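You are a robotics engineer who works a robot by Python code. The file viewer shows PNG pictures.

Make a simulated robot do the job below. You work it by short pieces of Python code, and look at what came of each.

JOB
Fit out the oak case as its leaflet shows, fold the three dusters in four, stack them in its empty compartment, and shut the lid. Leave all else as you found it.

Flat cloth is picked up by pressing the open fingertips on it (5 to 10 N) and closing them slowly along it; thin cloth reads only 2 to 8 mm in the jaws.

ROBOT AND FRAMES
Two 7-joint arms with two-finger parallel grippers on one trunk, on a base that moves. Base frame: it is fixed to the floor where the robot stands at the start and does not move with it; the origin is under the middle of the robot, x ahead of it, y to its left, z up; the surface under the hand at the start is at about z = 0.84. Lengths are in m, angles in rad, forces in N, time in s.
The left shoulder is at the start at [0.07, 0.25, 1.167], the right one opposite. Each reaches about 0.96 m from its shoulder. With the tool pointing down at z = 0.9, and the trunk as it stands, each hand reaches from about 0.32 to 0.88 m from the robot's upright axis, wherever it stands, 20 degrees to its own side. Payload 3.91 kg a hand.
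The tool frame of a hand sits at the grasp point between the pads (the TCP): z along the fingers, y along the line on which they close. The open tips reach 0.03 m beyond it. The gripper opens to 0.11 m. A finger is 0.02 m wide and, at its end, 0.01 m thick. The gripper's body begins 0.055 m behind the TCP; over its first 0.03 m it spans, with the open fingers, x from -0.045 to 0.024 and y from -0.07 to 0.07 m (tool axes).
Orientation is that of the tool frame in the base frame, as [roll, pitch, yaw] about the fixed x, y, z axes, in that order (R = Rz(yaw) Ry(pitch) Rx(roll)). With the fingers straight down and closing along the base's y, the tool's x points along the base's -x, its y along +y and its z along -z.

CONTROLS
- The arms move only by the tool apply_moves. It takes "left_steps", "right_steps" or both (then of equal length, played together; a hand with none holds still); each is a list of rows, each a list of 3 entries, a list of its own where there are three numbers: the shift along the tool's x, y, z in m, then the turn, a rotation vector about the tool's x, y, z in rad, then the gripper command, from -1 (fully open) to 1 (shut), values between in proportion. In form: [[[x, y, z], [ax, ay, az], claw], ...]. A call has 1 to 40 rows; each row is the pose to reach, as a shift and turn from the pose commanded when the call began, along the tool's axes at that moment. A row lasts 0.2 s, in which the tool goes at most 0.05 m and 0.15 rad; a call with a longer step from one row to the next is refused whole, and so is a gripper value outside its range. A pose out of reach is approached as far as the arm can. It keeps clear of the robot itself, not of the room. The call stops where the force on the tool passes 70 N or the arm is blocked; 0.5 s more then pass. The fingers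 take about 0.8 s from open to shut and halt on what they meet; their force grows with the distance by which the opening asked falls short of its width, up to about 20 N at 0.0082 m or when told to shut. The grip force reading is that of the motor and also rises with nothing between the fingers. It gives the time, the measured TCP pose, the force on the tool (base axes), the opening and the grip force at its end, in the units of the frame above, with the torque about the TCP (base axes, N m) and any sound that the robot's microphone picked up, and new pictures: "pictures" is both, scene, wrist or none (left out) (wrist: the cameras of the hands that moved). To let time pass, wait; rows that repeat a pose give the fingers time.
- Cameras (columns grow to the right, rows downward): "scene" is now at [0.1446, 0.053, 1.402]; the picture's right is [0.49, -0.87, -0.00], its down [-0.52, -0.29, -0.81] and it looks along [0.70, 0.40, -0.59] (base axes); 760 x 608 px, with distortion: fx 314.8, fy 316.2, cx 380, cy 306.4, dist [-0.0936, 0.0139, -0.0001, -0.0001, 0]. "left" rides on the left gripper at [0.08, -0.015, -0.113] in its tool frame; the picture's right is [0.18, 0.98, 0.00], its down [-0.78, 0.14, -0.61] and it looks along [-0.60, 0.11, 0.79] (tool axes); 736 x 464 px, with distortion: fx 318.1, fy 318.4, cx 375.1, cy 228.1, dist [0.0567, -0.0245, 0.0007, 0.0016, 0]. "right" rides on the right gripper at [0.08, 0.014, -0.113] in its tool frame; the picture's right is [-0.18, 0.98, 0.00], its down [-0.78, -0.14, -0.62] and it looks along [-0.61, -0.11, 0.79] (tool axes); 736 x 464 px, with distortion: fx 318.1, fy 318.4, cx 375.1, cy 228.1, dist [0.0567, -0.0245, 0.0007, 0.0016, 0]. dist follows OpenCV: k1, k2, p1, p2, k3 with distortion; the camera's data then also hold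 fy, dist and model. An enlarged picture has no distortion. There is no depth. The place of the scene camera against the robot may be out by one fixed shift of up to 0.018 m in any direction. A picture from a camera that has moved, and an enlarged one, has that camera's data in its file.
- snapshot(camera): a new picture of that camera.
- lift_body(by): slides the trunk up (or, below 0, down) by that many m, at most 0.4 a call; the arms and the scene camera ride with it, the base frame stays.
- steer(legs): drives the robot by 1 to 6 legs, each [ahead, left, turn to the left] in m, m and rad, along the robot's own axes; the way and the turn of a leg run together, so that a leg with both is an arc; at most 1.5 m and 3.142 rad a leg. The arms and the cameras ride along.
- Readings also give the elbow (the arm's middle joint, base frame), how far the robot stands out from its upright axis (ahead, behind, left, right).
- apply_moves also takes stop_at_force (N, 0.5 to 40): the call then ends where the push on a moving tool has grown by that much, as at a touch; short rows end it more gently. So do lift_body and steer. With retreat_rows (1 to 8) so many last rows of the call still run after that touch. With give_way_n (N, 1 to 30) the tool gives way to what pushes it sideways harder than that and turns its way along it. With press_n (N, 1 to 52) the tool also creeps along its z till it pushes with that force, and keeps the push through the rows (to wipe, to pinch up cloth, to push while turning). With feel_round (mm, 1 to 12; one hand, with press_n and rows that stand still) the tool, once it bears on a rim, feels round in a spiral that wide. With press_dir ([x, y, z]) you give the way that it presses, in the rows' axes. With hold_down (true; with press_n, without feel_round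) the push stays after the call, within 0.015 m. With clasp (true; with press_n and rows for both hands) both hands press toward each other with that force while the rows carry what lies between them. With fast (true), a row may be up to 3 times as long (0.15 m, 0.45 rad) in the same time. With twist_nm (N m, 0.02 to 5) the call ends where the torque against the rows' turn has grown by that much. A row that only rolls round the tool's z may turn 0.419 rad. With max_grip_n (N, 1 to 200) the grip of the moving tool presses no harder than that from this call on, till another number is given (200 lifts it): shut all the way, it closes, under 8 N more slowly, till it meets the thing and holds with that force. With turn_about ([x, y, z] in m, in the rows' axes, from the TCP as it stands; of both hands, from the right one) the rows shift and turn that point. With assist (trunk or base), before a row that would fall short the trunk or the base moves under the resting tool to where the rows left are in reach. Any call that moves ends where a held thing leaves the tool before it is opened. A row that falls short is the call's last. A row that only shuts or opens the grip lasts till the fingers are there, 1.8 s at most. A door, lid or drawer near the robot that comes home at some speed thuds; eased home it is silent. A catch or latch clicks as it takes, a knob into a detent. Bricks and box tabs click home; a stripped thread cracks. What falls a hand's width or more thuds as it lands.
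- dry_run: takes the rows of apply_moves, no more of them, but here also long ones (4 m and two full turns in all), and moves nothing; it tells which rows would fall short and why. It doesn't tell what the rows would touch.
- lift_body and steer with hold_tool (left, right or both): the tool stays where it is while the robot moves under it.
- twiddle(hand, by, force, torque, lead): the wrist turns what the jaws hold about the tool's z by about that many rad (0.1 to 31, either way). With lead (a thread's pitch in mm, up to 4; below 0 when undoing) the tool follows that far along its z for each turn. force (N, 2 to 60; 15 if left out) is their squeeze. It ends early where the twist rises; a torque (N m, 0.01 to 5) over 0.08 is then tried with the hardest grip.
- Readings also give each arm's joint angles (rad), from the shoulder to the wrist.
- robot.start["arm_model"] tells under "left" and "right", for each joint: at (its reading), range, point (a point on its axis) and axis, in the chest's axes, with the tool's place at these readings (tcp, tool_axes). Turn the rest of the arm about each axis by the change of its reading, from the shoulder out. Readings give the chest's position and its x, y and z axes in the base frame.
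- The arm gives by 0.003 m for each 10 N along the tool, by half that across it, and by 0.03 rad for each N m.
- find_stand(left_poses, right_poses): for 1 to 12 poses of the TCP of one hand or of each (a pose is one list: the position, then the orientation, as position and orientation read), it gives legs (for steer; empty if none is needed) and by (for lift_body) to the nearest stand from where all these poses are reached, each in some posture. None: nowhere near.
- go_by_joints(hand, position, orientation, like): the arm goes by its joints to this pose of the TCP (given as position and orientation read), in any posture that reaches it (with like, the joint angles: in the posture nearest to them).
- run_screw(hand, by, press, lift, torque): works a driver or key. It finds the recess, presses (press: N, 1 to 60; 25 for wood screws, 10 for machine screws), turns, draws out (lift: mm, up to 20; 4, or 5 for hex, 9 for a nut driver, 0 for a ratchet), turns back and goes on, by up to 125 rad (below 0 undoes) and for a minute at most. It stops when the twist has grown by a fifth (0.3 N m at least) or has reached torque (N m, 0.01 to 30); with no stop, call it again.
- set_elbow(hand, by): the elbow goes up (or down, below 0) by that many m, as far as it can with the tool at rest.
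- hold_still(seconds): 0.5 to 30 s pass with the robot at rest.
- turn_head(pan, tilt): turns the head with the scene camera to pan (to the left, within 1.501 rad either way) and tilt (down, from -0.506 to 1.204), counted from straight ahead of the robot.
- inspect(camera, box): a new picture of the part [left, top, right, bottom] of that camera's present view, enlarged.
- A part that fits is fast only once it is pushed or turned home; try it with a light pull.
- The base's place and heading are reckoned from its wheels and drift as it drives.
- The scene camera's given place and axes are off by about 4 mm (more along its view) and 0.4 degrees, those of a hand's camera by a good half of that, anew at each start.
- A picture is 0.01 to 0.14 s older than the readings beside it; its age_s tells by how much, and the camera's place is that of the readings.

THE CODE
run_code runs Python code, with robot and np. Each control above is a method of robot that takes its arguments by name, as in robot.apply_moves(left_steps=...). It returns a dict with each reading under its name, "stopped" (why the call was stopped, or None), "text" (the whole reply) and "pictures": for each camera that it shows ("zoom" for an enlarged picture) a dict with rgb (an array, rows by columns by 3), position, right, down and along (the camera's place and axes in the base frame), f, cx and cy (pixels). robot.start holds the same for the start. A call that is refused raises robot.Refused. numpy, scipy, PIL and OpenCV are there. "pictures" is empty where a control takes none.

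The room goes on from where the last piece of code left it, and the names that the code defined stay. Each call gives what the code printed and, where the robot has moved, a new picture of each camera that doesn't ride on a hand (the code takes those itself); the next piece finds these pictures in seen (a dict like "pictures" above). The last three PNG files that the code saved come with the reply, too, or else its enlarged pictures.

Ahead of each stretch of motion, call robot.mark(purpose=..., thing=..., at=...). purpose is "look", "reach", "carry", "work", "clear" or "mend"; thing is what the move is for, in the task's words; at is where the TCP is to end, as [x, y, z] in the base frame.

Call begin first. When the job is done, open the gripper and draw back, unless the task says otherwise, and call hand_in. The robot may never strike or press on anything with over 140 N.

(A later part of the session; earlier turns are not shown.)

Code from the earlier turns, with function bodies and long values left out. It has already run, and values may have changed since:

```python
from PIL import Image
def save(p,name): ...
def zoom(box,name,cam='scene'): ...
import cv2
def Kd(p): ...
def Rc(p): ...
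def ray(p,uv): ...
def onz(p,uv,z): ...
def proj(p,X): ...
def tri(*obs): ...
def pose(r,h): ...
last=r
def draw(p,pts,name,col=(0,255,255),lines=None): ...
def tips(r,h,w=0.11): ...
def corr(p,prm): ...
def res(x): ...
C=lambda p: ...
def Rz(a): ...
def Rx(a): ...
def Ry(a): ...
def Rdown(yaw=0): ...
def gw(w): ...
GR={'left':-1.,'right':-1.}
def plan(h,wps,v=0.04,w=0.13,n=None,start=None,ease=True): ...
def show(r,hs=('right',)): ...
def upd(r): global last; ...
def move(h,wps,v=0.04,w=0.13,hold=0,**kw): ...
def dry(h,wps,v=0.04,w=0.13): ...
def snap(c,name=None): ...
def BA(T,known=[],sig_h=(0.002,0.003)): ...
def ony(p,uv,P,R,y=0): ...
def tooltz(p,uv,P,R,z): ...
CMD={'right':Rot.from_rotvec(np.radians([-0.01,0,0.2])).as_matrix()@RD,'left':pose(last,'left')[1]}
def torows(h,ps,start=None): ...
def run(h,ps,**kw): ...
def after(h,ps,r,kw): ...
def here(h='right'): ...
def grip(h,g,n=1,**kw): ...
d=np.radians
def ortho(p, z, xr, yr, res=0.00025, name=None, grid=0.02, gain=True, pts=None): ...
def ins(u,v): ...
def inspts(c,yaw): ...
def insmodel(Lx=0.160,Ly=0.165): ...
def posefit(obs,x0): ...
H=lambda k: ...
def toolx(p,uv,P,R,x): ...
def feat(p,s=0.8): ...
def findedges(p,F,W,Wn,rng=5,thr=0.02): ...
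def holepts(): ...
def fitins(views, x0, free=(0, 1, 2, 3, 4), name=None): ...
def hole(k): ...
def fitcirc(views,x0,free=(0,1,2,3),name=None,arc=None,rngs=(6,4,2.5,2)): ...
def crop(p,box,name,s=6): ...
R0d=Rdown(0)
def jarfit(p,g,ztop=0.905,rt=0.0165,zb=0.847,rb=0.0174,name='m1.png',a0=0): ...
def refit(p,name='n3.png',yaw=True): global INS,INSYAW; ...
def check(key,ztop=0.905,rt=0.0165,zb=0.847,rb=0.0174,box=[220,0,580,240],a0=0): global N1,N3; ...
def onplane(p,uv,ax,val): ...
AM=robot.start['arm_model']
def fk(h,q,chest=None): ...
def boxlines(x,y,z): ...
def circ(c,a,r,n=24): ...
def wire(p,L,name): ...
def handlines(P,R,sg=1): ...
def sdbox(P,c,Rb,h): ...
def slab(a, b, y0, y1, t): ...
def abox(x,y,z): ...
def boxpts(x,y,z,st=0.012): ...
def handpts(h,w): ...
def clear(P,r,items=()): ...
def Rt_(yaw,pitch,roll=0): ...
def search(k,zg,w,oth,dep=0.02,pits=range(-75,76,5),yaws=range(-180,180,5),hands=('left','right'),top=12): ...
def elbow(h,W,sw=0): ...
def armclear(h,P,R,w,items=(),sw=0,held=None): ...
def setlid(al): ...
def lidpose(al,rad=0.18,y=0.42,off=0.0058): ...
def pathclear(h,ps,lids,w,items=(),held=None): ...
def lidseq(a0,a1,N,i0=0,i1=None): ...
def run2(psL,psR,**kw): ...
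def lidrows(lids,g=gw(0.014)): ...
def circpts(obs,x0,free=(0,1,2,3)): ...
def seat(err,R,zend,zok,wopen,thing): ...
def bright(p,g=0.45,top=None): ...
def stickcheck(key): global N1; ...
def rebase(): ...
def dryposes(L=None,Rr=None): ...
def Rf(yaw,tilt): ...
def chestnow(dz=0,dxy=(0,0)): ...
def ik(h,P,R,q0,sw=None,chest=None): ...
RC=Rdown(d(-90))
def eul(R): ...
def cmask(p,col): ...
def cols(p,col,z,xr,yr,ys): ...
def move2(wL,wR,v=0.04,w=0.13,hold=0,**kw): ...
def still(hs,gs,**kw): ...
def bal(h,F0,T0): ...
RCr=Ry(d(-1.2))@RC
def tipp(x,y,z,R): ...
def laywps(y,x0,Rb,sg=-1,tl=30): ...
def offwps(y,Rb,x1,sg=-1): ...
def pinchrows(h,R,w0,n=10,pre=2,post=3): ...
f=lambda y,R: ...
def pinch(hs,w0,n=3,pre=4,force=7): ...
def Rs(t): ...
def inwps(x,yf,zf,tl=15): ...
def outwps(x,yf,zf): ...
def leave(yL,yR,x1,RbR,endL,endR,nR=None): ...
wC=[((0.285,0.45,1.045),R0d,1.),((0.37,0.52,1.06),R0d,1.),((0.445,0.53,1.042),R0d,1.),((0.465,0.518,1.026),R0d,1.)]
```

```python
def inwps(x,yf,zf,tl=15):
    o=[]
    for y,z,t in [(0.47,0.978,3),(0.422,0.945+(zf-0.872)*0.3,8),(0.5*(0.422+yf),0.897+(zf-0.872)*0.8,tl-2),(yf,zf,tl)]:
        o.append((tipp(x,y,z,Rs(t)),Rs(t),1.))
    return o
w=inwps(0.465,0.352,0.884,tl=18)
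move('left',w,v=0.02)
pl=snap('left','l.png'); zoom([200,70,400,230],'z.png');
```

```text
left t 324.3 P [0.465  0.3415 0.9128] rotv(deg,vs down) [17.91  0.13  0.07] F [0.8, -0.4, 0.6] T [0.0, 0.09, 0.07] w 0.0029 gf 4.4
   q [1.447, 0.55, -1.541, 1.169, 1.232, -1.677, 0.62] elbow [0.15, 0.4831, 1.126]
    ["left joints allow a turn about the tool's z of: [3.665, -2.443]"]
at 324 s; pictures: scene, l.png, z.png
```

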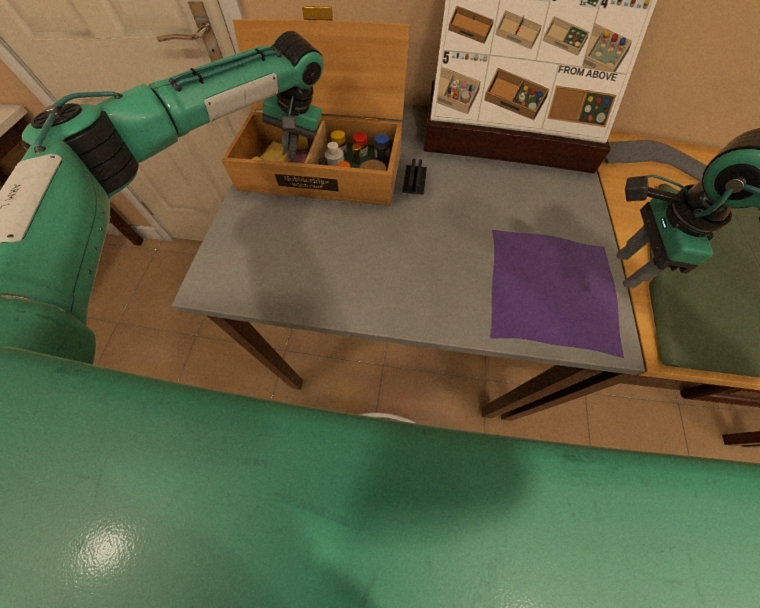

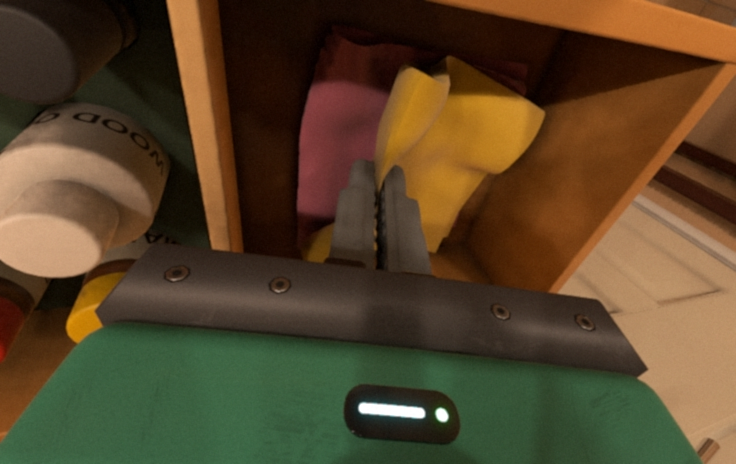

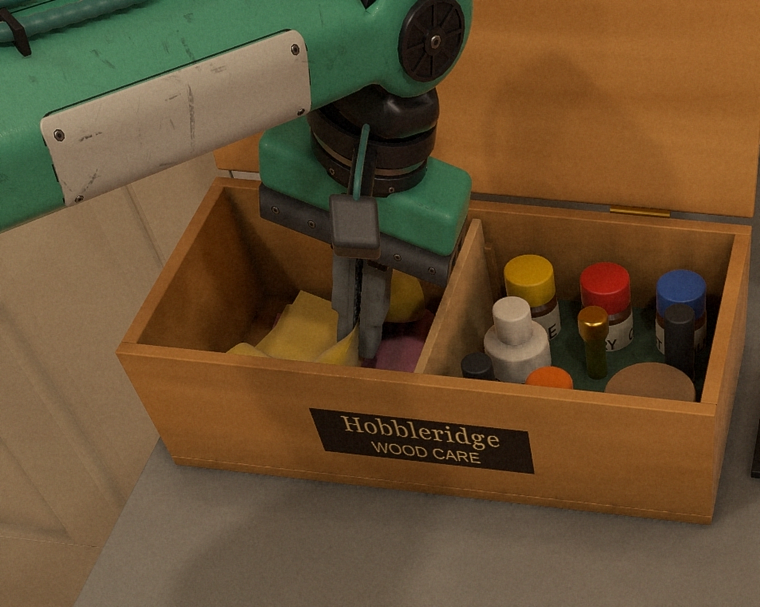

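```python
pzl=zoom([290,20,600,280],'zl.png',cam='left')
im=np.array(pzl['rgb']).astype(float);im=np.clip((im/np.percentile(im,99))**0.7*255,0,255).astype(np.uint8);Image.fromarray(im).save('zl.png')
pz=zoom([240,120,320,184],'z.png')
im=np.array(pz['rgb']).astype(float);im=np.clip((im/np.percentile(im,99))**0.7*255,0,255).astype(np.uint8);Image.fromarray(im).save('z.png')
```

```text
at 324 s; pictures: zl.png, z.png
```

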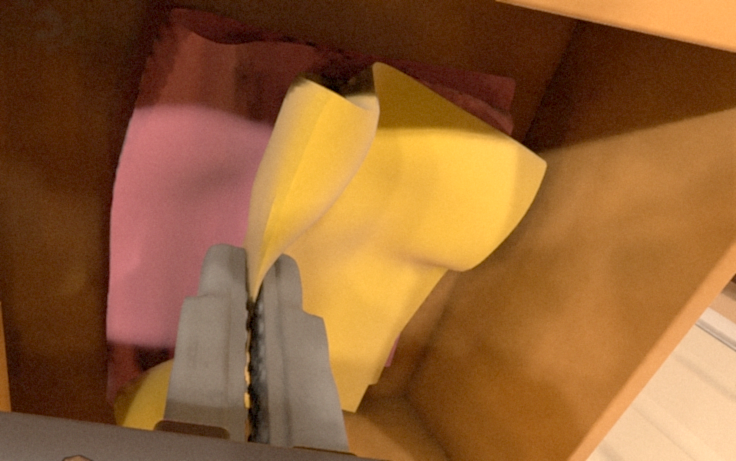

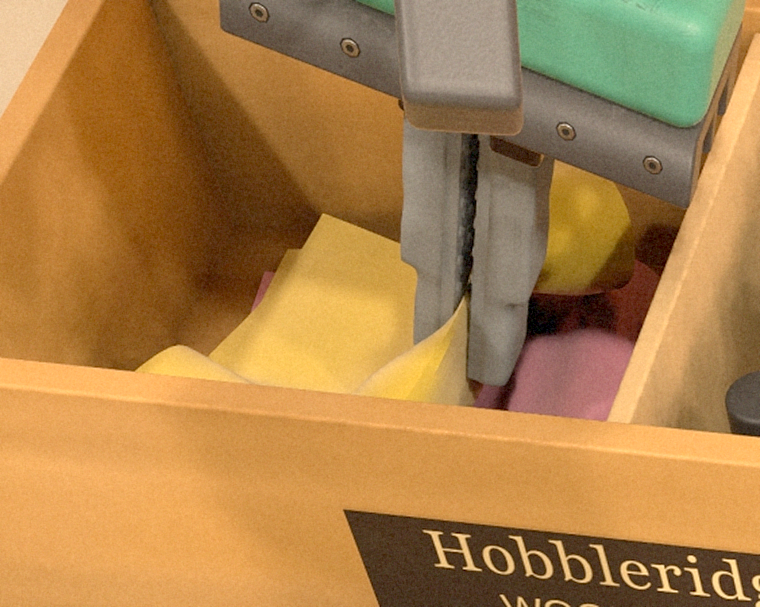

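```python
def outwps(x,yf,zf,tl=15):
    return [(tipp(x,yf-0.014,zf+0.006,Rs(tl-2)),Rs(tl-2),gw(0.016)),(tipp(x,yf-0.028,zf+0.024,Rs(10)),Rs(10),gw(0.016)),(tipp(x-0.003,yf-0.02,zf+0.07,Rs(3)),Rs(3),gw(0.025)),((x-0.01,0.365,1.01),R0d,gw(0.046))]
robot.mark(purpose='clear',thing='yellow duster: let go on the stack',at=[0.455,0.365,1.01])
grip('left',gw(0.015))
w=outwps(0.465,0.352,0.884,18)
a0=plan('left',w[:2],v=0.011,ease=False); 
GRs=dict(GR);GR['left']=a0[-1][2]
a1=plan('left',w[2:],v=0.03,start=a0[-1][:2]);GR.update(GRs)
run('left',a0+a1)
pl=snap('left','l.png'); ortho(pl,0.872,(0.37,0.57),(0.27,0.48),res=0.0004,name='o.png')
pz=zoom([240,120,320,184],'z.png')
im=np.array(pz['rgb']).astype(float);im=np.clip((im/np.percentile(im,99))**0.7*255,0,255).astype(np.uint8);Image.fromarray(im).save('z.png')
```

```text
left t 324.8 P [0.4649 0.3417 0.9129] rotv(deg,vs down) [17.91  0.13  0.07] F [0.6, -0.8, 0.7] T [0.05, 0.06, 0.06] w 0.0149 gf 0.0
   q [1.447, 0.55, -1.541, 1.169, 1.232, -1.679, 0.62] elbow [0.15, 0.4831, 1.126]
    ["left joints allow a turn about the tool's z of: [3.665, -2.443]"]
left t 327.7 P [0.4552 0.3651 1.0092] rotv(deg,vs down) [ 0.21  0.11 -0.09] F [0.2, -0.5, 0.8] T [0.07, 0.02, -0.01] w 0.0458 gf 0.1
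   q [1.518, 0.689, -1.382, 1.216, 1.475, -1.702, 0.517] elbow [0.1221, 0.5298, 1.156]
    ["left joints allow a turn about the tool's z of: [3.491, -2.443]"]
at 328 s; pictures: scene, l.png, o.png, z.png
```

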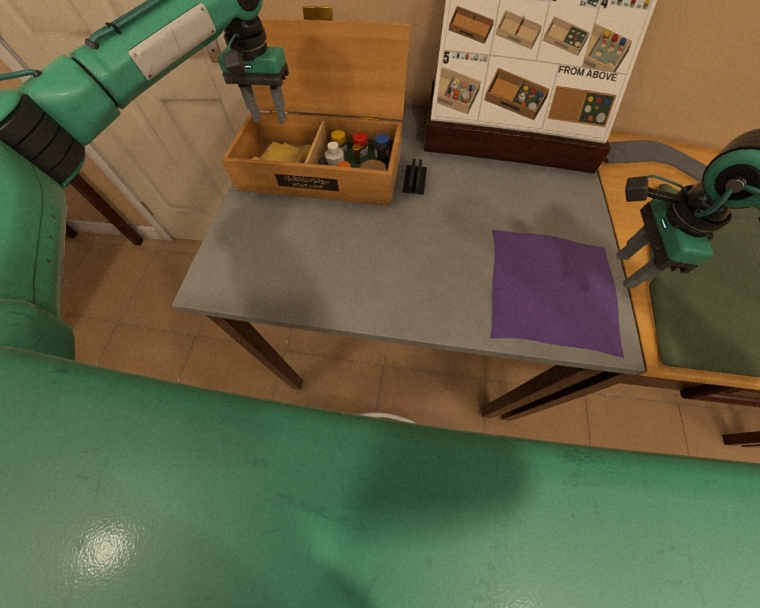

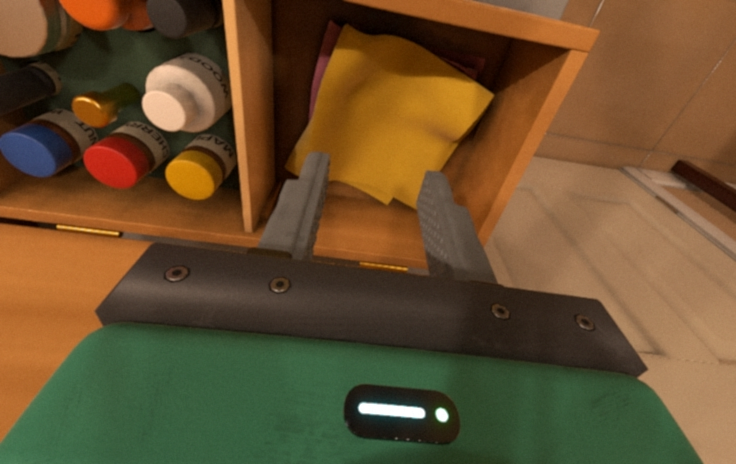

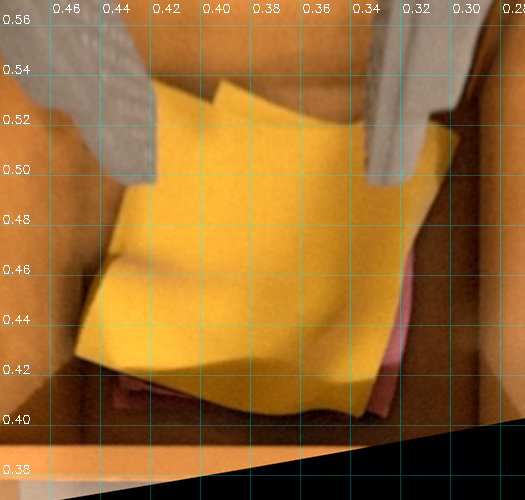

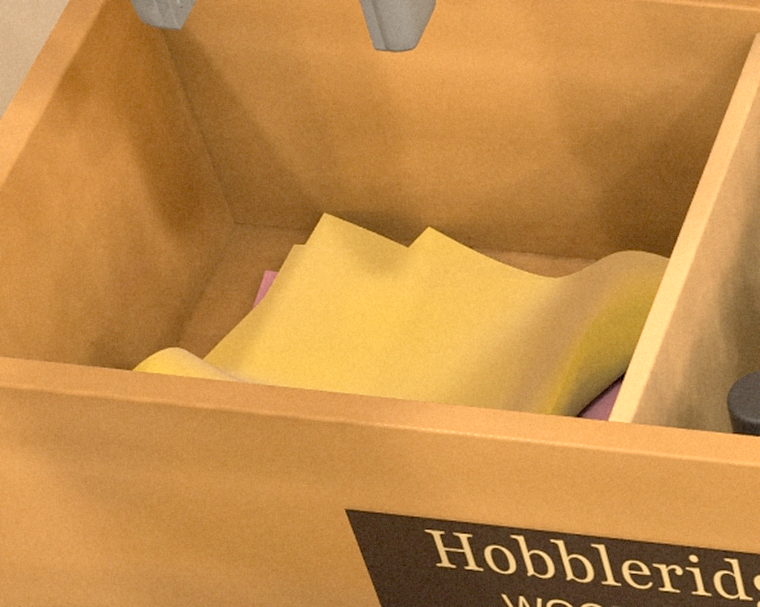

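```python
pzl=zoom([270,10,520,230],'zl.png',cam='left')
im=np.array(pzl['rgb']).astype(float);im=np.clip((im/np.percentile(im,99))**0.9*255,0,255).astype(np.uint8);Image.fromarray(im).save('zl.png')
pzl2=zoom([350,150,450,220],'zl2.png',cam='left')
g=cv2.cvtColor(np.array(pzl2['rgb']),cv2.COLOR_RGB2GRAY);g=cv2.GaussianBlur(g,(0,0),1.5);g=cv2.createCLAHE(6,(4,4)).apply(g);Image.fromarray(g).save('zl2.png')
g=cv2.cvtColor(np.array(pz['rgb']),cv2.COLOR_RGB2GRAY);g=cv2.GaussianBlur(g,(0,0),1.5);g=cv2.createCLAHE(6,(4,4)).apply(g);Image.fromarray(g).save('z2.png')
```

```text
at 328 s; pictures: zl.png, zl2.png, z2.png
```

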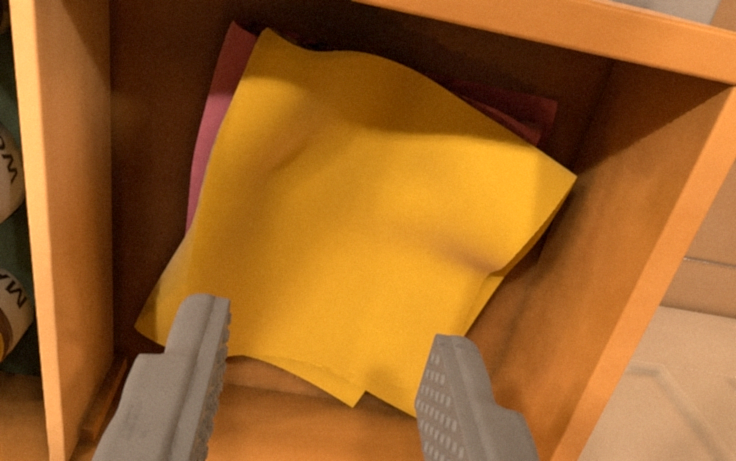

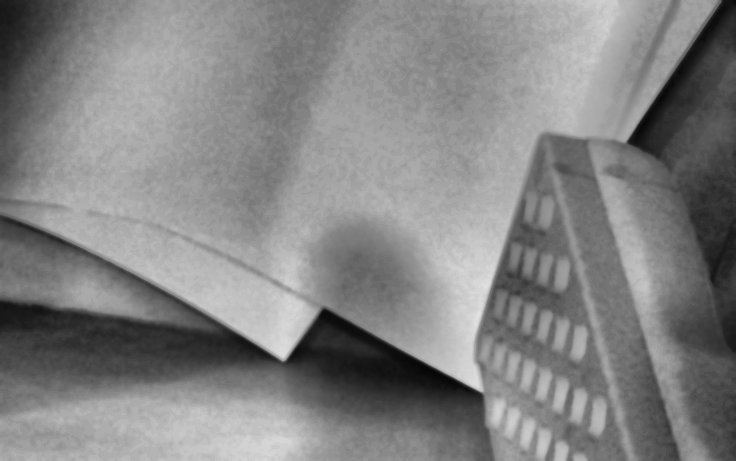

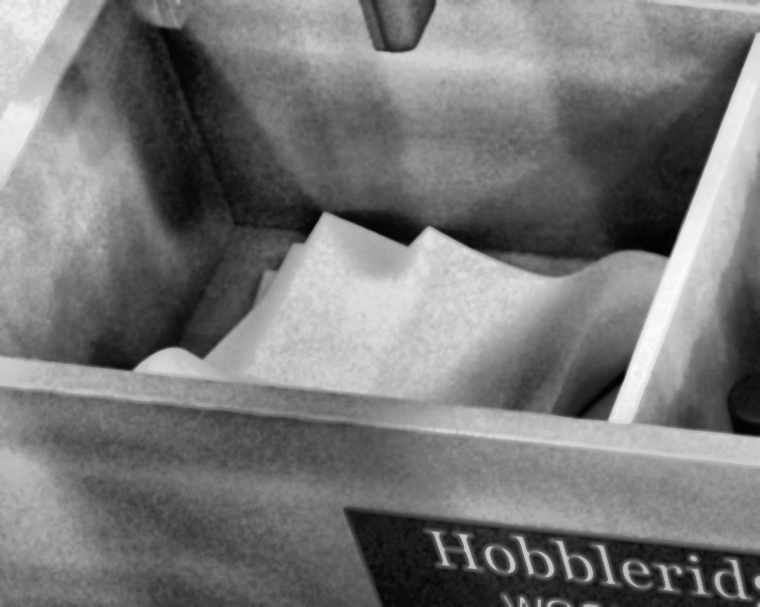

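```python
pzc=C(pz)
X,e=tri((pzc,(430,227)),(pzl,(353,406)));print('short corner',X,e)
for nm,uv in [('top corner',(323,212)),('third',(295,244)),('pink',(265,270))]:
    print(nm,[onz(pzc,uv,z).round(3) for z in (X[2]-0.008,X[2],X[2]+0.005)])
for uv in [(520,235),(500,262),(545,205)]:
    print('arch',tri((pzc,(175,347)),(pzl,uv)))
print('near-left corner',[onz(pzl,(577,177),z).round(3) for z in (0.865,0.875,0.885)])
print('crease far',[onz(pzl,(135,327),z).round(3) for z in (0.865,0.875,0.885)])
print('crease near',[onz(pzl,(267,28),z).round(3) for z in (0.865,0.875,0.885)])
print('bulge',tri((pzc,(640,251)),(pzl,(170,335))))
```

```text
short corner [0.5476 0.392  0.8595] [2.6, 2.6]
top corner [array([0.563, 0.43 , 0.852]), array([0.552, 0.424, 0.86 ]), array([0.545, 0.42 , 0.865])]
third [array([0.547, 0.433, 0.852]), array([0.537, 0.427, 0.86 ]), array([0.53 , 0.424, 0.865])]
pink [array([0.535, 0.439, 0.852]), array([0.524, 0.432, 0.86 ]), array([0.518, 0.429, 0.865])]
arch (array([0.4477, 0.4266, 0.8919]), [4.6, 4.6])
arch (array([0.4599, 0.4299, 0.8826]), [0.6, 0.6])
arch (array([0.4351, 0.4232, 0.9022]), [8.8, 8.8])
near-left corner [array([0.43 , 0.453, 0.865]), array([0.428, 0.449, 0.875]), array([0.426, 0.445, 0.885])]
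crease far [array([0.519, 0.296, 0.865]), array([0.514, 0.298, 0.875]), array([0.508, 0.3  , 0.885])]
crease near [array([0.404, 0.337, 0.865]), array([0.403, 0.337, 0.875]), array([0.402, 0.338, 0.885])]
bulge (array([0.5097, 0.3123, 0.8866]), [1.6, 1.6])
at 328 s; pictures: none, as the robot has not moved
```

```python
pr=snap('right');ps=C(snap('scene'))
PL=(0.2175,-0.163);PR=(0.213,-0.343)
ortho(pr,0.846,(0.05,0.40),(-0.43,-0.06),res=0.0006,name='o.png',pts=[PL,PR])
ortho(ps,0.846,(0.05,0.40),(-0.43,-0.06),res=0.0006,name='o2.png',pts=[PL,PR])
wL=[((0.37,0.24,1.02),Rdown(d(-25)),gw(0.046)),((0.26,-0.03,0.995),Rdown(d(-68)),gw(0.046)),((PL[0]+0.002,PL[1]+0.012,0.94),RC,gw(0.046)),((PL[0],PL[1],0.880),RC,gw(0.046))]
a=plan('left',wL,v=0.043)
b=plan('right',[((PR[0],PR[1],0.880),RCr,gw(0.046))],n=6)
b=[(here('right'),CMD['right'],gw(0.046))]*(len(a)-len(b))+b
print(robot.dry_run(left_steps=torows('left',a),right_steps=torows('right',b))['text'],len(a))
```

```text
every row is in reach 16
at 328 s; pictures: scene, o.png, o2.png
```

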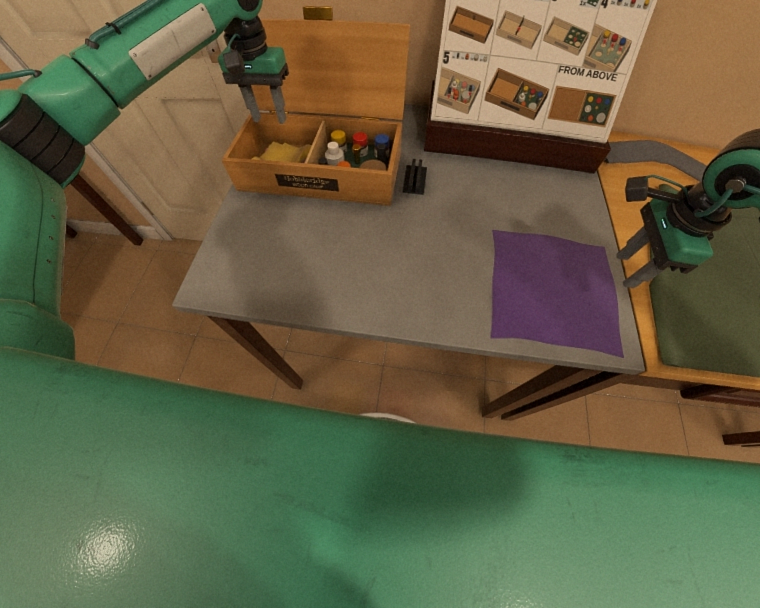

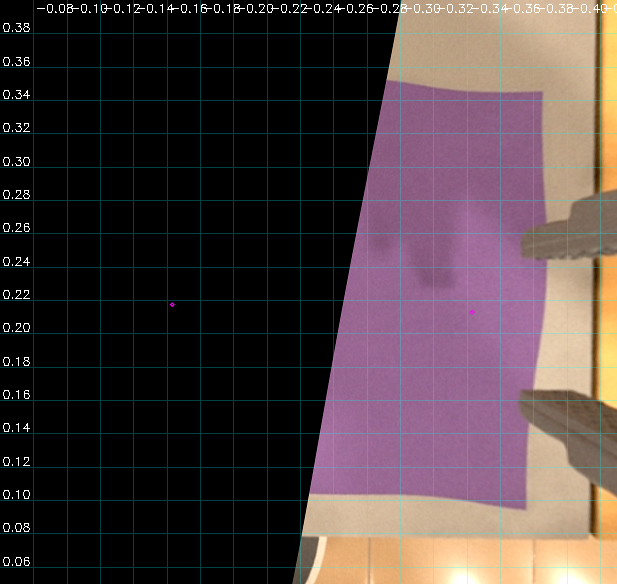

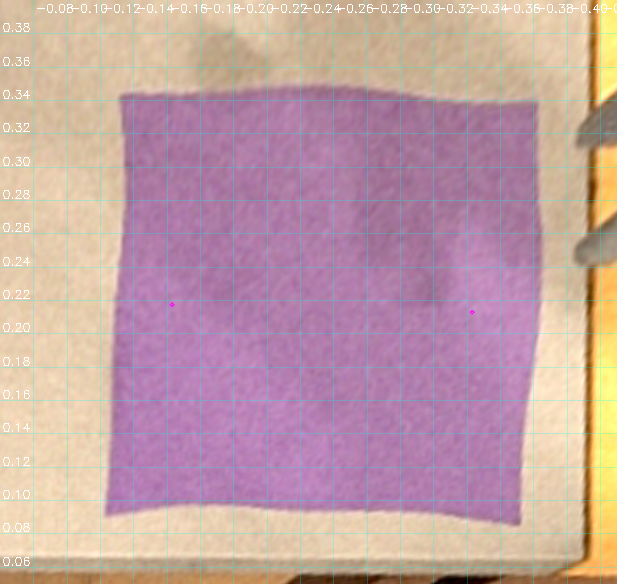

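```python
PL=(0.2195,-0.164);PR=(0.217,-0.346)
wL=[((0.37,0.24,1.02),Rdown(d(-25)),gw(0.046)),((0.26,-0.03,0.995),Rdown(d(-68)),gw(0.046)),((PL[0]+0.002,PL[1]+0.012,0.94),RC,gw(0.046)),((PL[0],PL[1],0.880),RC,gw(0.046))]
a=plan('left',wL,v=0.043)
b=plan('right',[((PR[0],PR[1],0.880),RCr,gw(0.046))],n=6)
b=[(here('right'),CMD['right'],gw(0.046))]*(len(a)-len(b))+b
robot.mark(purpose='reach',thing='purple duster: centre line, both hands',at=[PL[0],PL[1],0.874])
run2(a,b)
F0={h:(np.array(last[h+'_wrist_force']),np.array(last[h+'_ft_torque'])) for h in ('left','right')}
pl=snap('left');pr=snap('right')
o1=ortho(pl,0.846,(0.05,0.40),(-0.43,-0.06),res=0.0006,name='o.png',pts=[PL,PR]);o2=ortho(pr,0.846,(0.05,0.40),(-0.43,-0.06),res=0.0006,name='o2.png',pts=[PL,PR])
cols(pl,'purple',0.846,(0.05,0.40),(-0.43,-0.06),[-0.135,-0.14,-0.15]);cols(pr,'purple',0.846,(0.05,0.40),(-0.43,-0.06),[-0.31,-0.32,-0.33])
```

```text
left t 332.2 P [ 0.2194 -0.1639  0.8803] rotv(deg,vs down) [  0.07  -0.07 -89.93] F [4.7, -0.6, 0.7] T [-0.01, 0.56, -0.14] w 0.0458 gf 0.0
   q [1.36, -0.159, -1.595, 1.372, 1.36, -1.538, -0.031] elbow [0.184, 0.2071, 1.088]
right t 332.2 P [ 0.2169 -0.3462  0.8795] rotv(deg,vs down) [  1.29  -0.75 -90.1 ] F [-0.9, -0.5, 0.2] T [0.07, -0.11, -0.01] w 0.0461 gf 0.0
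   q [1.611, 1.253, -1.895, 2.028, -1.705, 1.29, -0.778] elbow [-0.0569, -0.5831, 1.17]
    ["left joints allow a turn about the tool's z of: [2.967, -3.142]", "right joints allow a turn about the tool's z of: [3.665, -2.094]"]
  y -0.135 x 0.0985 0.3435 mid 0.221 len 0.245
  y -0.14 x 0.0995 0.343 mid 0.2213 len 0.2435
  y -0.15 x 0.1005 0.3435 mid 0.222 len 0.243
  y -0.31 x 0.104 0.348 mid 0.226 len 0.244
  y -0.32 x 0.103 0.346 mid 0.2245 len 0.243
  y -0.33 x 0.102 0.345 mid 0.2235 len 0.243
at 332 s; pictures: scene, o.png, o2.png
```

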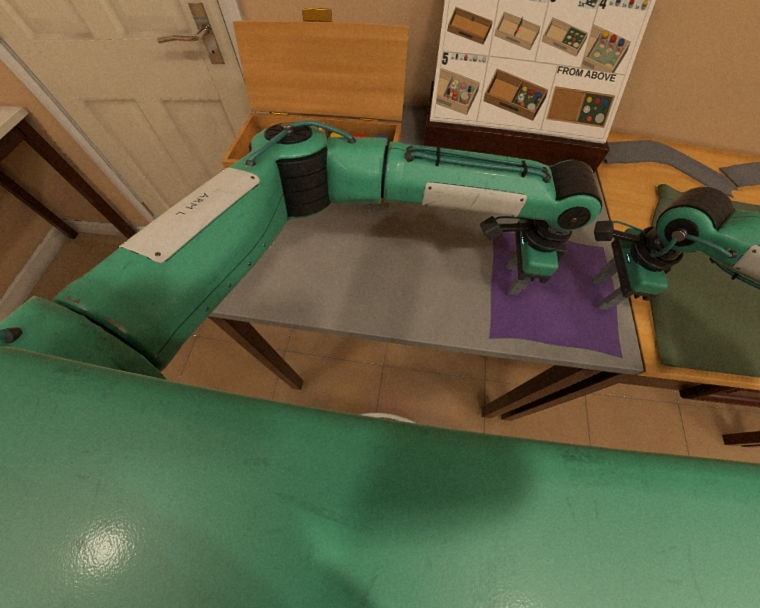

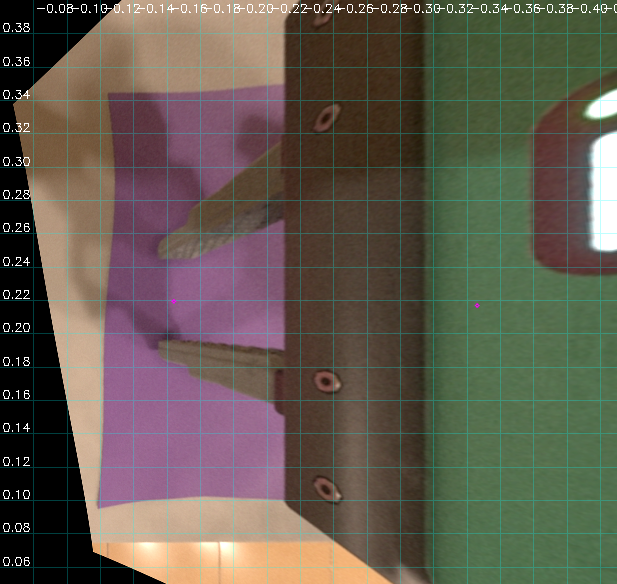

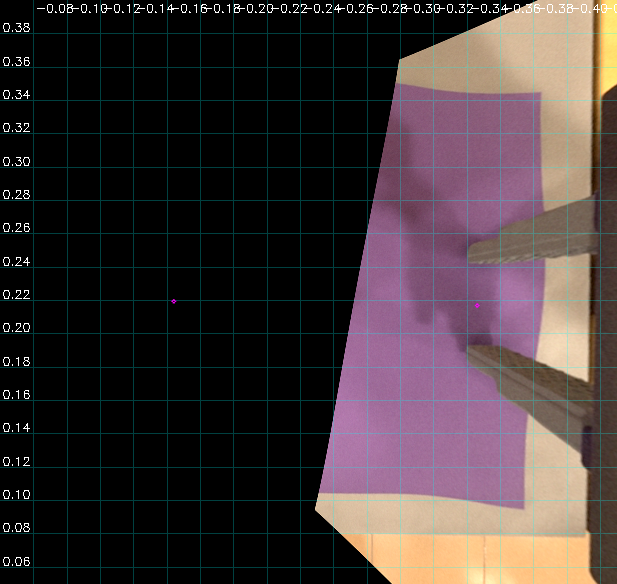

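```python
robot.mark(purpose='work',thing='purple duster: pinch the centre line',at=[PL[0],PL[1],0.873])
pL=here('left');pR=here('right')+[0.002,0,0]
run2([(pL,RC,gw(0.046))]*7,[(pR,RCr,gw(0.046))]*7,press_n=7)
for h in ('left','right'): bal(h,*F0[h])
```

```text
left t 333.9 P [ 0.2191 -0.1642  0.8732] rotv(deg,vs down) [ -0.02   0.02 -89.93] F [4.4, -0.4, 6.3] T [0.04, 0.7, -0.13] w 0.0458 gf 0.0
   q [1.349, -0.162, -1.6, 1.36, 1.353, -1.529, -0.037] elbow [0.1821, 0.206, 1.0839]
right t 333.9 P [ 0.219  -0.3457  0.8727] rotv(deg,vs down) [  0.88  -0.7  -89.99] F [-1.2, -0.7, 8.3] T [-0.04, 0.07, -0.01] w 0.0459 gf 0.1
   q [1.597, 1.241, -1.897, 2.011, -1.71, 1.281, -0.78] elbow [-0.0521, -0.5819, 1.1681]
    ["left joints allow a turn about the tool's z of: [2.967, -3.142]", "right joints allow a turn about the tool's z of: [3.665, -2.094]"]
left dF [-0.3  0.2  5.6] centre of pressure x,y -0.0234 0.0079
right dF [-0.3 -0.2  8.1] centre of pressure x,y -0.0211 -0.0128
at 334 s; pictures: scene
```

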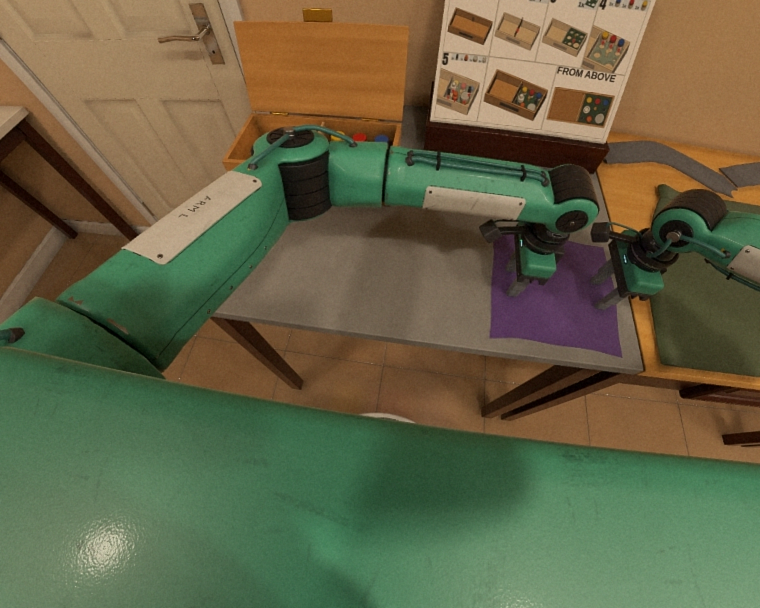

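```python
RCl=Ry(d(0.6))@RC;RCr3=Ry(d(-0.5))@RC
pL=here('left');pR=here('right')
ws=[0.046,0.046,0.031,0.015,0.0]
run2([(pL,RCl,gw(w)) for w in ws],[(pR,RCr3,gw(w)) for w in ws],press_n=7)
still(('left','right'),[1.]*3,press_n=2)
pl=snap('left','l.png');pr=snap('right','r.png');zoom([460,200,680,376],'z.png');
```

```text
left t 336.8 P [ 0.2192 -0.1646  0.8732] rotv(deg,vs down) [ -0.3    0.3  -89.87] F [3.9, -0.3, 6.0] T [0.05, 0.61, -0.13] w 0.0019 gf 19.0
   q [1.346, -0.162, -1.597, 1.356, 1.356, -1.532, -0.042] elbow [0.1819, 0.206, 1.083]
right t 336.8 P [ 0.2194 -0.3456  0.8724] rotv(deg,vs down) [  0.57   0.06 -90.22] F [-1.4, -0.9, 6.3] T [-0.02, -0.11, -0.01] w 0.0019 gf 20.2
   q [1.593, 1.237, -1.892, 2.004, -1.695, 1.288, -0.785] elbow [-0.0509, -0.581, 1.1681]
    ["left joints allow a turn about the tool's z of: [2.967, -3.142]", "right joints allow a turn about the tool's z of: [3.665, -2.094]"]
left t 337.6 P [ 0.2199 -0.1644  0.8734] rotv(deg,vs down) [ -0.39   0.39 -89.87] F [4.6, -0.9, 1.8] T [0.0, 0.6, -0.14] w 0.0019 gf 18.7
   q [1.347, -0.161, -1.595, 1.36, 1.356, -1.534, -0.042] elbow [0.1821, 0.2068, 1.083]
right t 337.6 P [ 0.2195 -0.3456  0.8725] rotv(deg,vs down) [  0.57   0.24 -90.22] F [-1.4, -0.4, 1.7] T [0.07, -0.13, -0.01] w 0.0019 gf 19.9
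   q [1.593, 1.237, -1.89, 2.004, -1.693, 1.288, -0.787] elbow [-0.0509, -0.581, 1.1681]
    ["left joints allow a turn about the tool's z of: [2.967, -3.142]", "right joints allow a turn about the tool's z of: [3.665, -2.094]"]
at 338 s; pictures: scene, l.png, r.png, z.png
```

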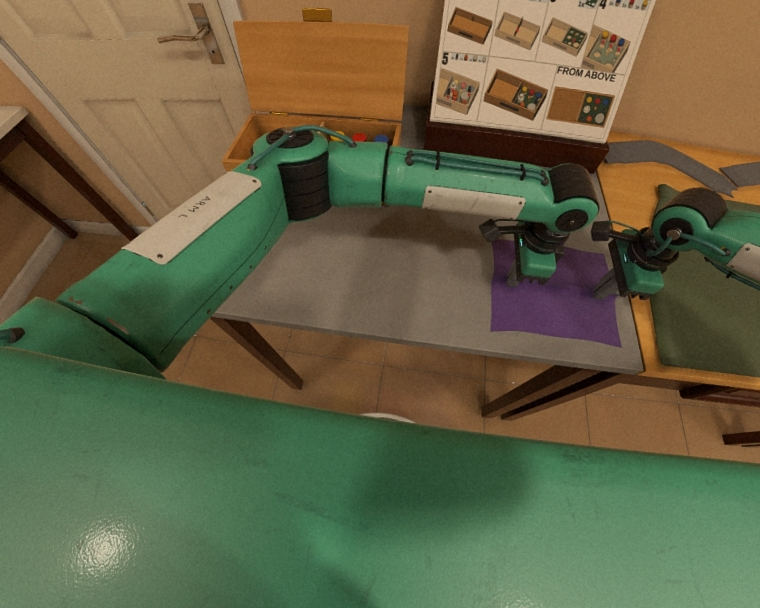

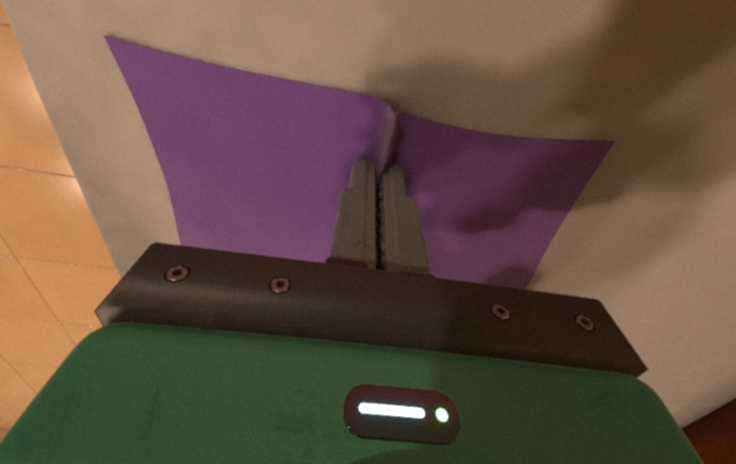

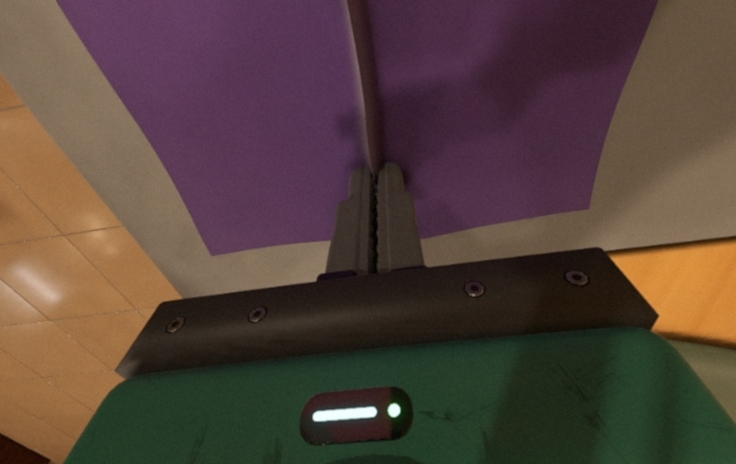

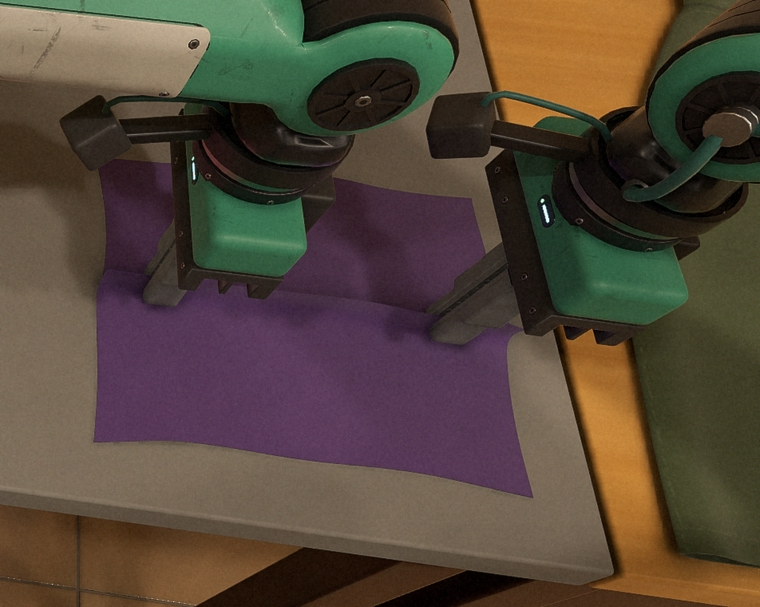

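```python
robot.mark(purpose='work',thing='purple duster: first fold, lift by the centre line',at=[0.34,-0.1644,1.0])
yl,yr=-0.1644,-0.3458
wL=[((0.229,yl,0.94),RC,1.),((0.27,yl,0.992),RC,1.),((0.34,yl,1.0),RC,1.)]
wR=[((0.229,yr,0.94),RCr3,1.),((0.27,yr,0.992),RCr3,1.),((0.34,yr,1.0),RCr3,1.)]
move2(wL,wR,v=0.019)
pl=snap('left','l.png');zoom([460,130,700,322],'z.png')
def laywps2(y,x0,Rb,tl=42):
    o=[]
    for dx,z,t in [(0.010,0.945,6),(0.055,0.902,24),(0.114,0.860,tl)]:
        R=Ry(d(-t))@Rb;o.append((tipp(x0-dx,y,z,R),R,1.))
    return o
wL=laywps2(yl,0.34,RC); wR=laywps2(yr,0.34,RCr3)
a=plan('left',wL,n=13); b=plan('right',wR,n=13)
print(robot.dry_run(left_steps=torows('left',a),right_steps=torows('right',b))['text'])
```

```text
left t 340.5 P [ 0.3395 -0.1644  0.9999] rotv(deg,vs down) [ -0.11  -0.07 -89.99] F [5.0, -2.7, 0.8] T [-0.05, 0.61, -0.14] w 0.0019 gf 18.1
   q [1.534, -0.241, -1.435, 0.97, 1.457, -1.663, -0.365] elbow [0.1841, 0.1758, 1.1591]
right t 340.5 P [ 0.3397 -0.3466  0.9988] rotv(deg,vs down) [  0.52  -0.07 -90.33] F [-1.0, 1.3, 0.0] T [0.15, -0.13, 0.0] w 0.0019 gf 20.7
   q [1.737, 1.031, -1.742, 1.656, -1.492, 1.525, -0.949] elbow [0.0199, -0.5418, 1.204]
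    ["left joints allow a turn about the tool's z of: [2.618, -3.316]", "right joints allow a turn about the tool's z of: [4.014, -1.92]"]
every row is in reach
at 341 s; pictures: scene, l.png, z.png
```

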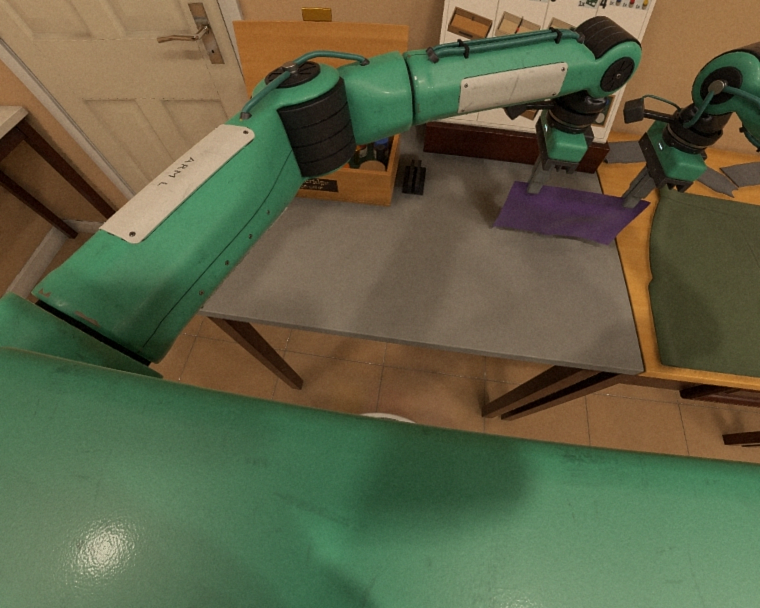

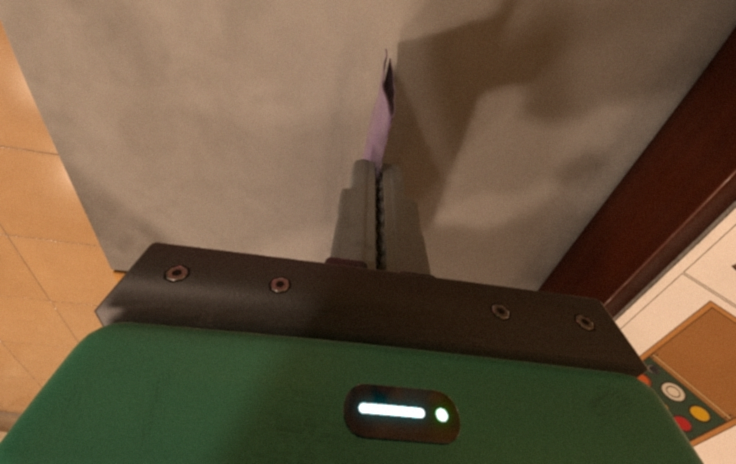

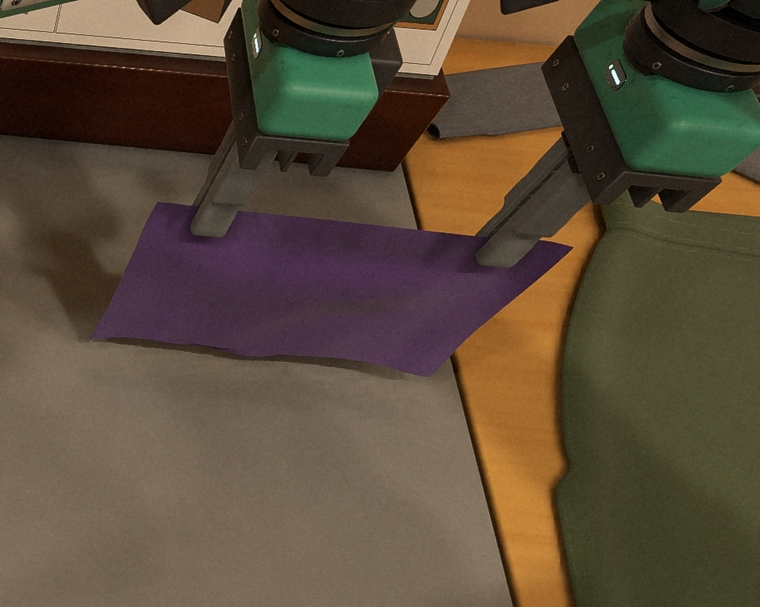

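```python
yr=-0.3448
wR=laywps2(yr,0.34,RCr3);b=plan('right',wR,n=13)
robot.mark(purpose='work',thing='purple duster: first fold, lay down',at=[0.206,yl,0.882])
run2(a,b)
def offwps2(y,Rb,x1):
    R1_=Ry(d(-38))@Rb;R2_=Ry(d(-22))@Rb
    return [(tipp(x1-0.02,y,0.874,R1_),R1_,gw(0.018)),(tipp(x1-0.03,y,0.91,R2_),R2_,gw(0.03))]
robot.mark(purpose='clear',thing='purple duster: let go of the crease',at=[0.265,-0.255,0.955])
still(('left','right'),[gw(0.016)])
endL=(0.265,-0.255,0.955)
wL=offwps2(yl,RC,0.226)+[((0.235,-0.20,0.965),Rdown(d(-50)),gw(0.05)),(endL,R0d,gw(0.075))]
wR=offwps2(yr,RCr3,0.226)+[((0.19,-0.43,1.0),RCr3,gw(0.05)),((0.17,-0.50,1.05),RCr3,gw(0.06))]
b0=plan('right',wR[:2],n=5,ease=False);a0=plan('left',wL[:2],n=5,ease=False)
GRs=dict(GR);GR['left']=a0[-1][2];GR['right']=b0[-1][2]
a1=plan('left',wL[2:],start=a0[-1][:2]);b1=plan('right',wR[2:],start=b0[-1][:2],v=0.035)
GR.update(GRs)
n=max(len(a1),len(b1));a1+=[a1[-1]]*(n-len(a1));b1+=[b1[-1]]*(n-len(b1))
a=a0+a1;b=b0+b1
t=robot.dry_run(left_steps=torows('left',a),right_steps=torows('right',b))['text'];print(t,len(a))
if t.startswith('every'):
    run2(a,b)
    pl=snap('left','l.png'); ortho(pl,0.848,(0.14,0.40),(-0.43,-0.08),res=0.0005,name='o.png')
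    zoom([460,180,680,356],'z.png')
    cols(pl,'purple',0.848,(0.14,0.40),(-0.43,-0.08),[-0.14,-0.2,-0.255,-0.3,-0.37])
```

```text
left t 344.0 P [ 0.2062 -0.1636  0.8816] rotv(deg,vs down) [ 32.65 -32.61 -85.89] F [4.1, -0.4, 0.9] T [-0.12, 0.43, -0.07] w 0.0019 gf 18.5
   q [1.47, -0.234, -1.874, 1.663, 0.766, -1.597, 0.442] elbow [0.1831, 0.1791, 1.1261]
right t 344.0 P [ 0.2056 -0.3441  0.8827] rotv(deg,vs down) [ 33.52 -32.81 -85.79] F [-0.5, 0.1, 0.4] T [0.0, 0.0, -0.03] w 0.0019 gf 19.8
   q [1.398, 1.491, -1.897, 2.342, -2.707, 0.881, -0.255] elbow [-0.1509, -0.6061, 1.1549]
    ["left joints allow a turn about the tool's z of: [1.92, -3.316]", "right joints allow a turn about the tool's z of: [3.316, -2.793]"]
left t 344.5 P [ 0.2061 -0.1637  0.8829] rotv(deg,vs down) [ 32.7  -32.56 -85.91] F [4.2, -0.6, 0.8] T [-0.09, 0.41, -0.05] w 0.016 gf 0.0
   q [1.471, -0.234, -1.873, 1.663, 0.768, -1.599, 0.44] elbow [0.1831, 0.1791, 1.1261]
right t 344.5 P [ 0.2051 -0.3444  0.883 ] rotv(deg,vs down) [ 33.3  -32.93 -85.71] F [-0.7, 0.1, 0.8] T [-0.01, 0.0, -0.03] w 0.016 gf 0.0
   q [1.398, 1.492, -1.895, 2.342, -2.705, 0.885, -0.257] elbow [-0.1509, -0.6061, 1.1549]
    ["left joints allow a turn about the tool's z of: [1.92, -3.316]", "right joints allow a turn about the tool's z of: [3.316, -2.793]"]
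left hand would fall short: row 18, 19 (row 18: joint 2 at its end (1 is at the shoulder); short by 0.007 m and 0.087 rad; no clear posture reaches the last pose from here; it does with the base 0.1 m ahead and 0.0 to the left; it does with the tool turned by [-0.262, 0.0, 0.0] rad about the base axes; with assist the robot looks for a place from which the rows are in reach) 19
at 345 s; pictures: scene
```

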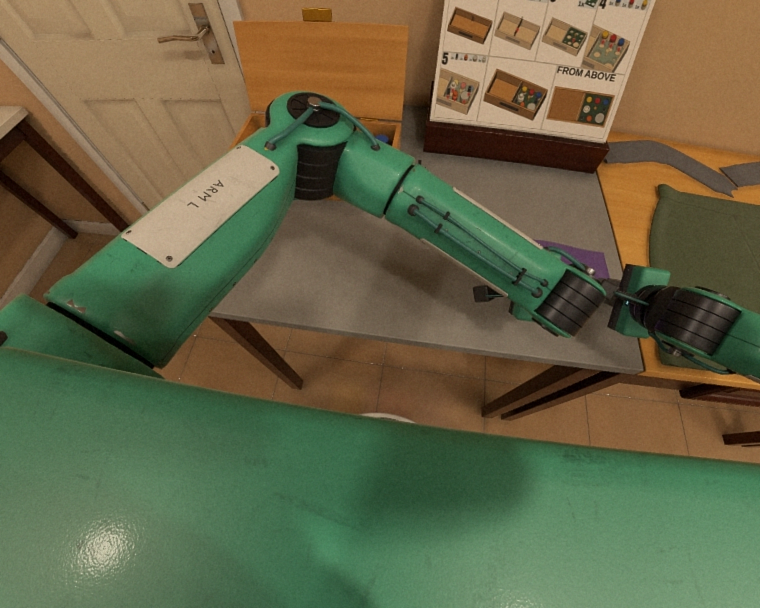

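```python
print(AM['left']['range'])
zoom([280,0,360,64],'z.png');
print(last['text'][-500:])
```

```text
[[-1.15192, 2.96706], [-0.40143, 2.56563], [-2.56563, 2.56563], [0.03491, 2.51327], [-2.86234, 2.86234], [-2.00713, 2.00713], [-3.00197, 3.00197]]
8, 1.492, -1.895, 2.342, -2.705, 0.885, -0.257]
right_elbow: [-0.1509, -0.6061, 1.1549]
left joints allow a turn about the tool's z of: [1.92, -3.316]
right joints allow a turn about the tool's z of: [3.316, -2.793]
trunk travel left (down, up): [-0.606, 0.334]
robot x, y, heading: [-0.2713, 0.0414, -0.005]
stands out: [0.52, 0.29, 0.32, 0.72]
chest position: [-0.2659, 0.0383, 1.1702]
chest axes: [[1.0, -0.0011, -0.003], [0.0011, 1.0, 0.0024], [0.003, -0.0024, 1.0]]
head pan, tilt: [0.15, 1.101]
at 345 s; pictures: z.png
```

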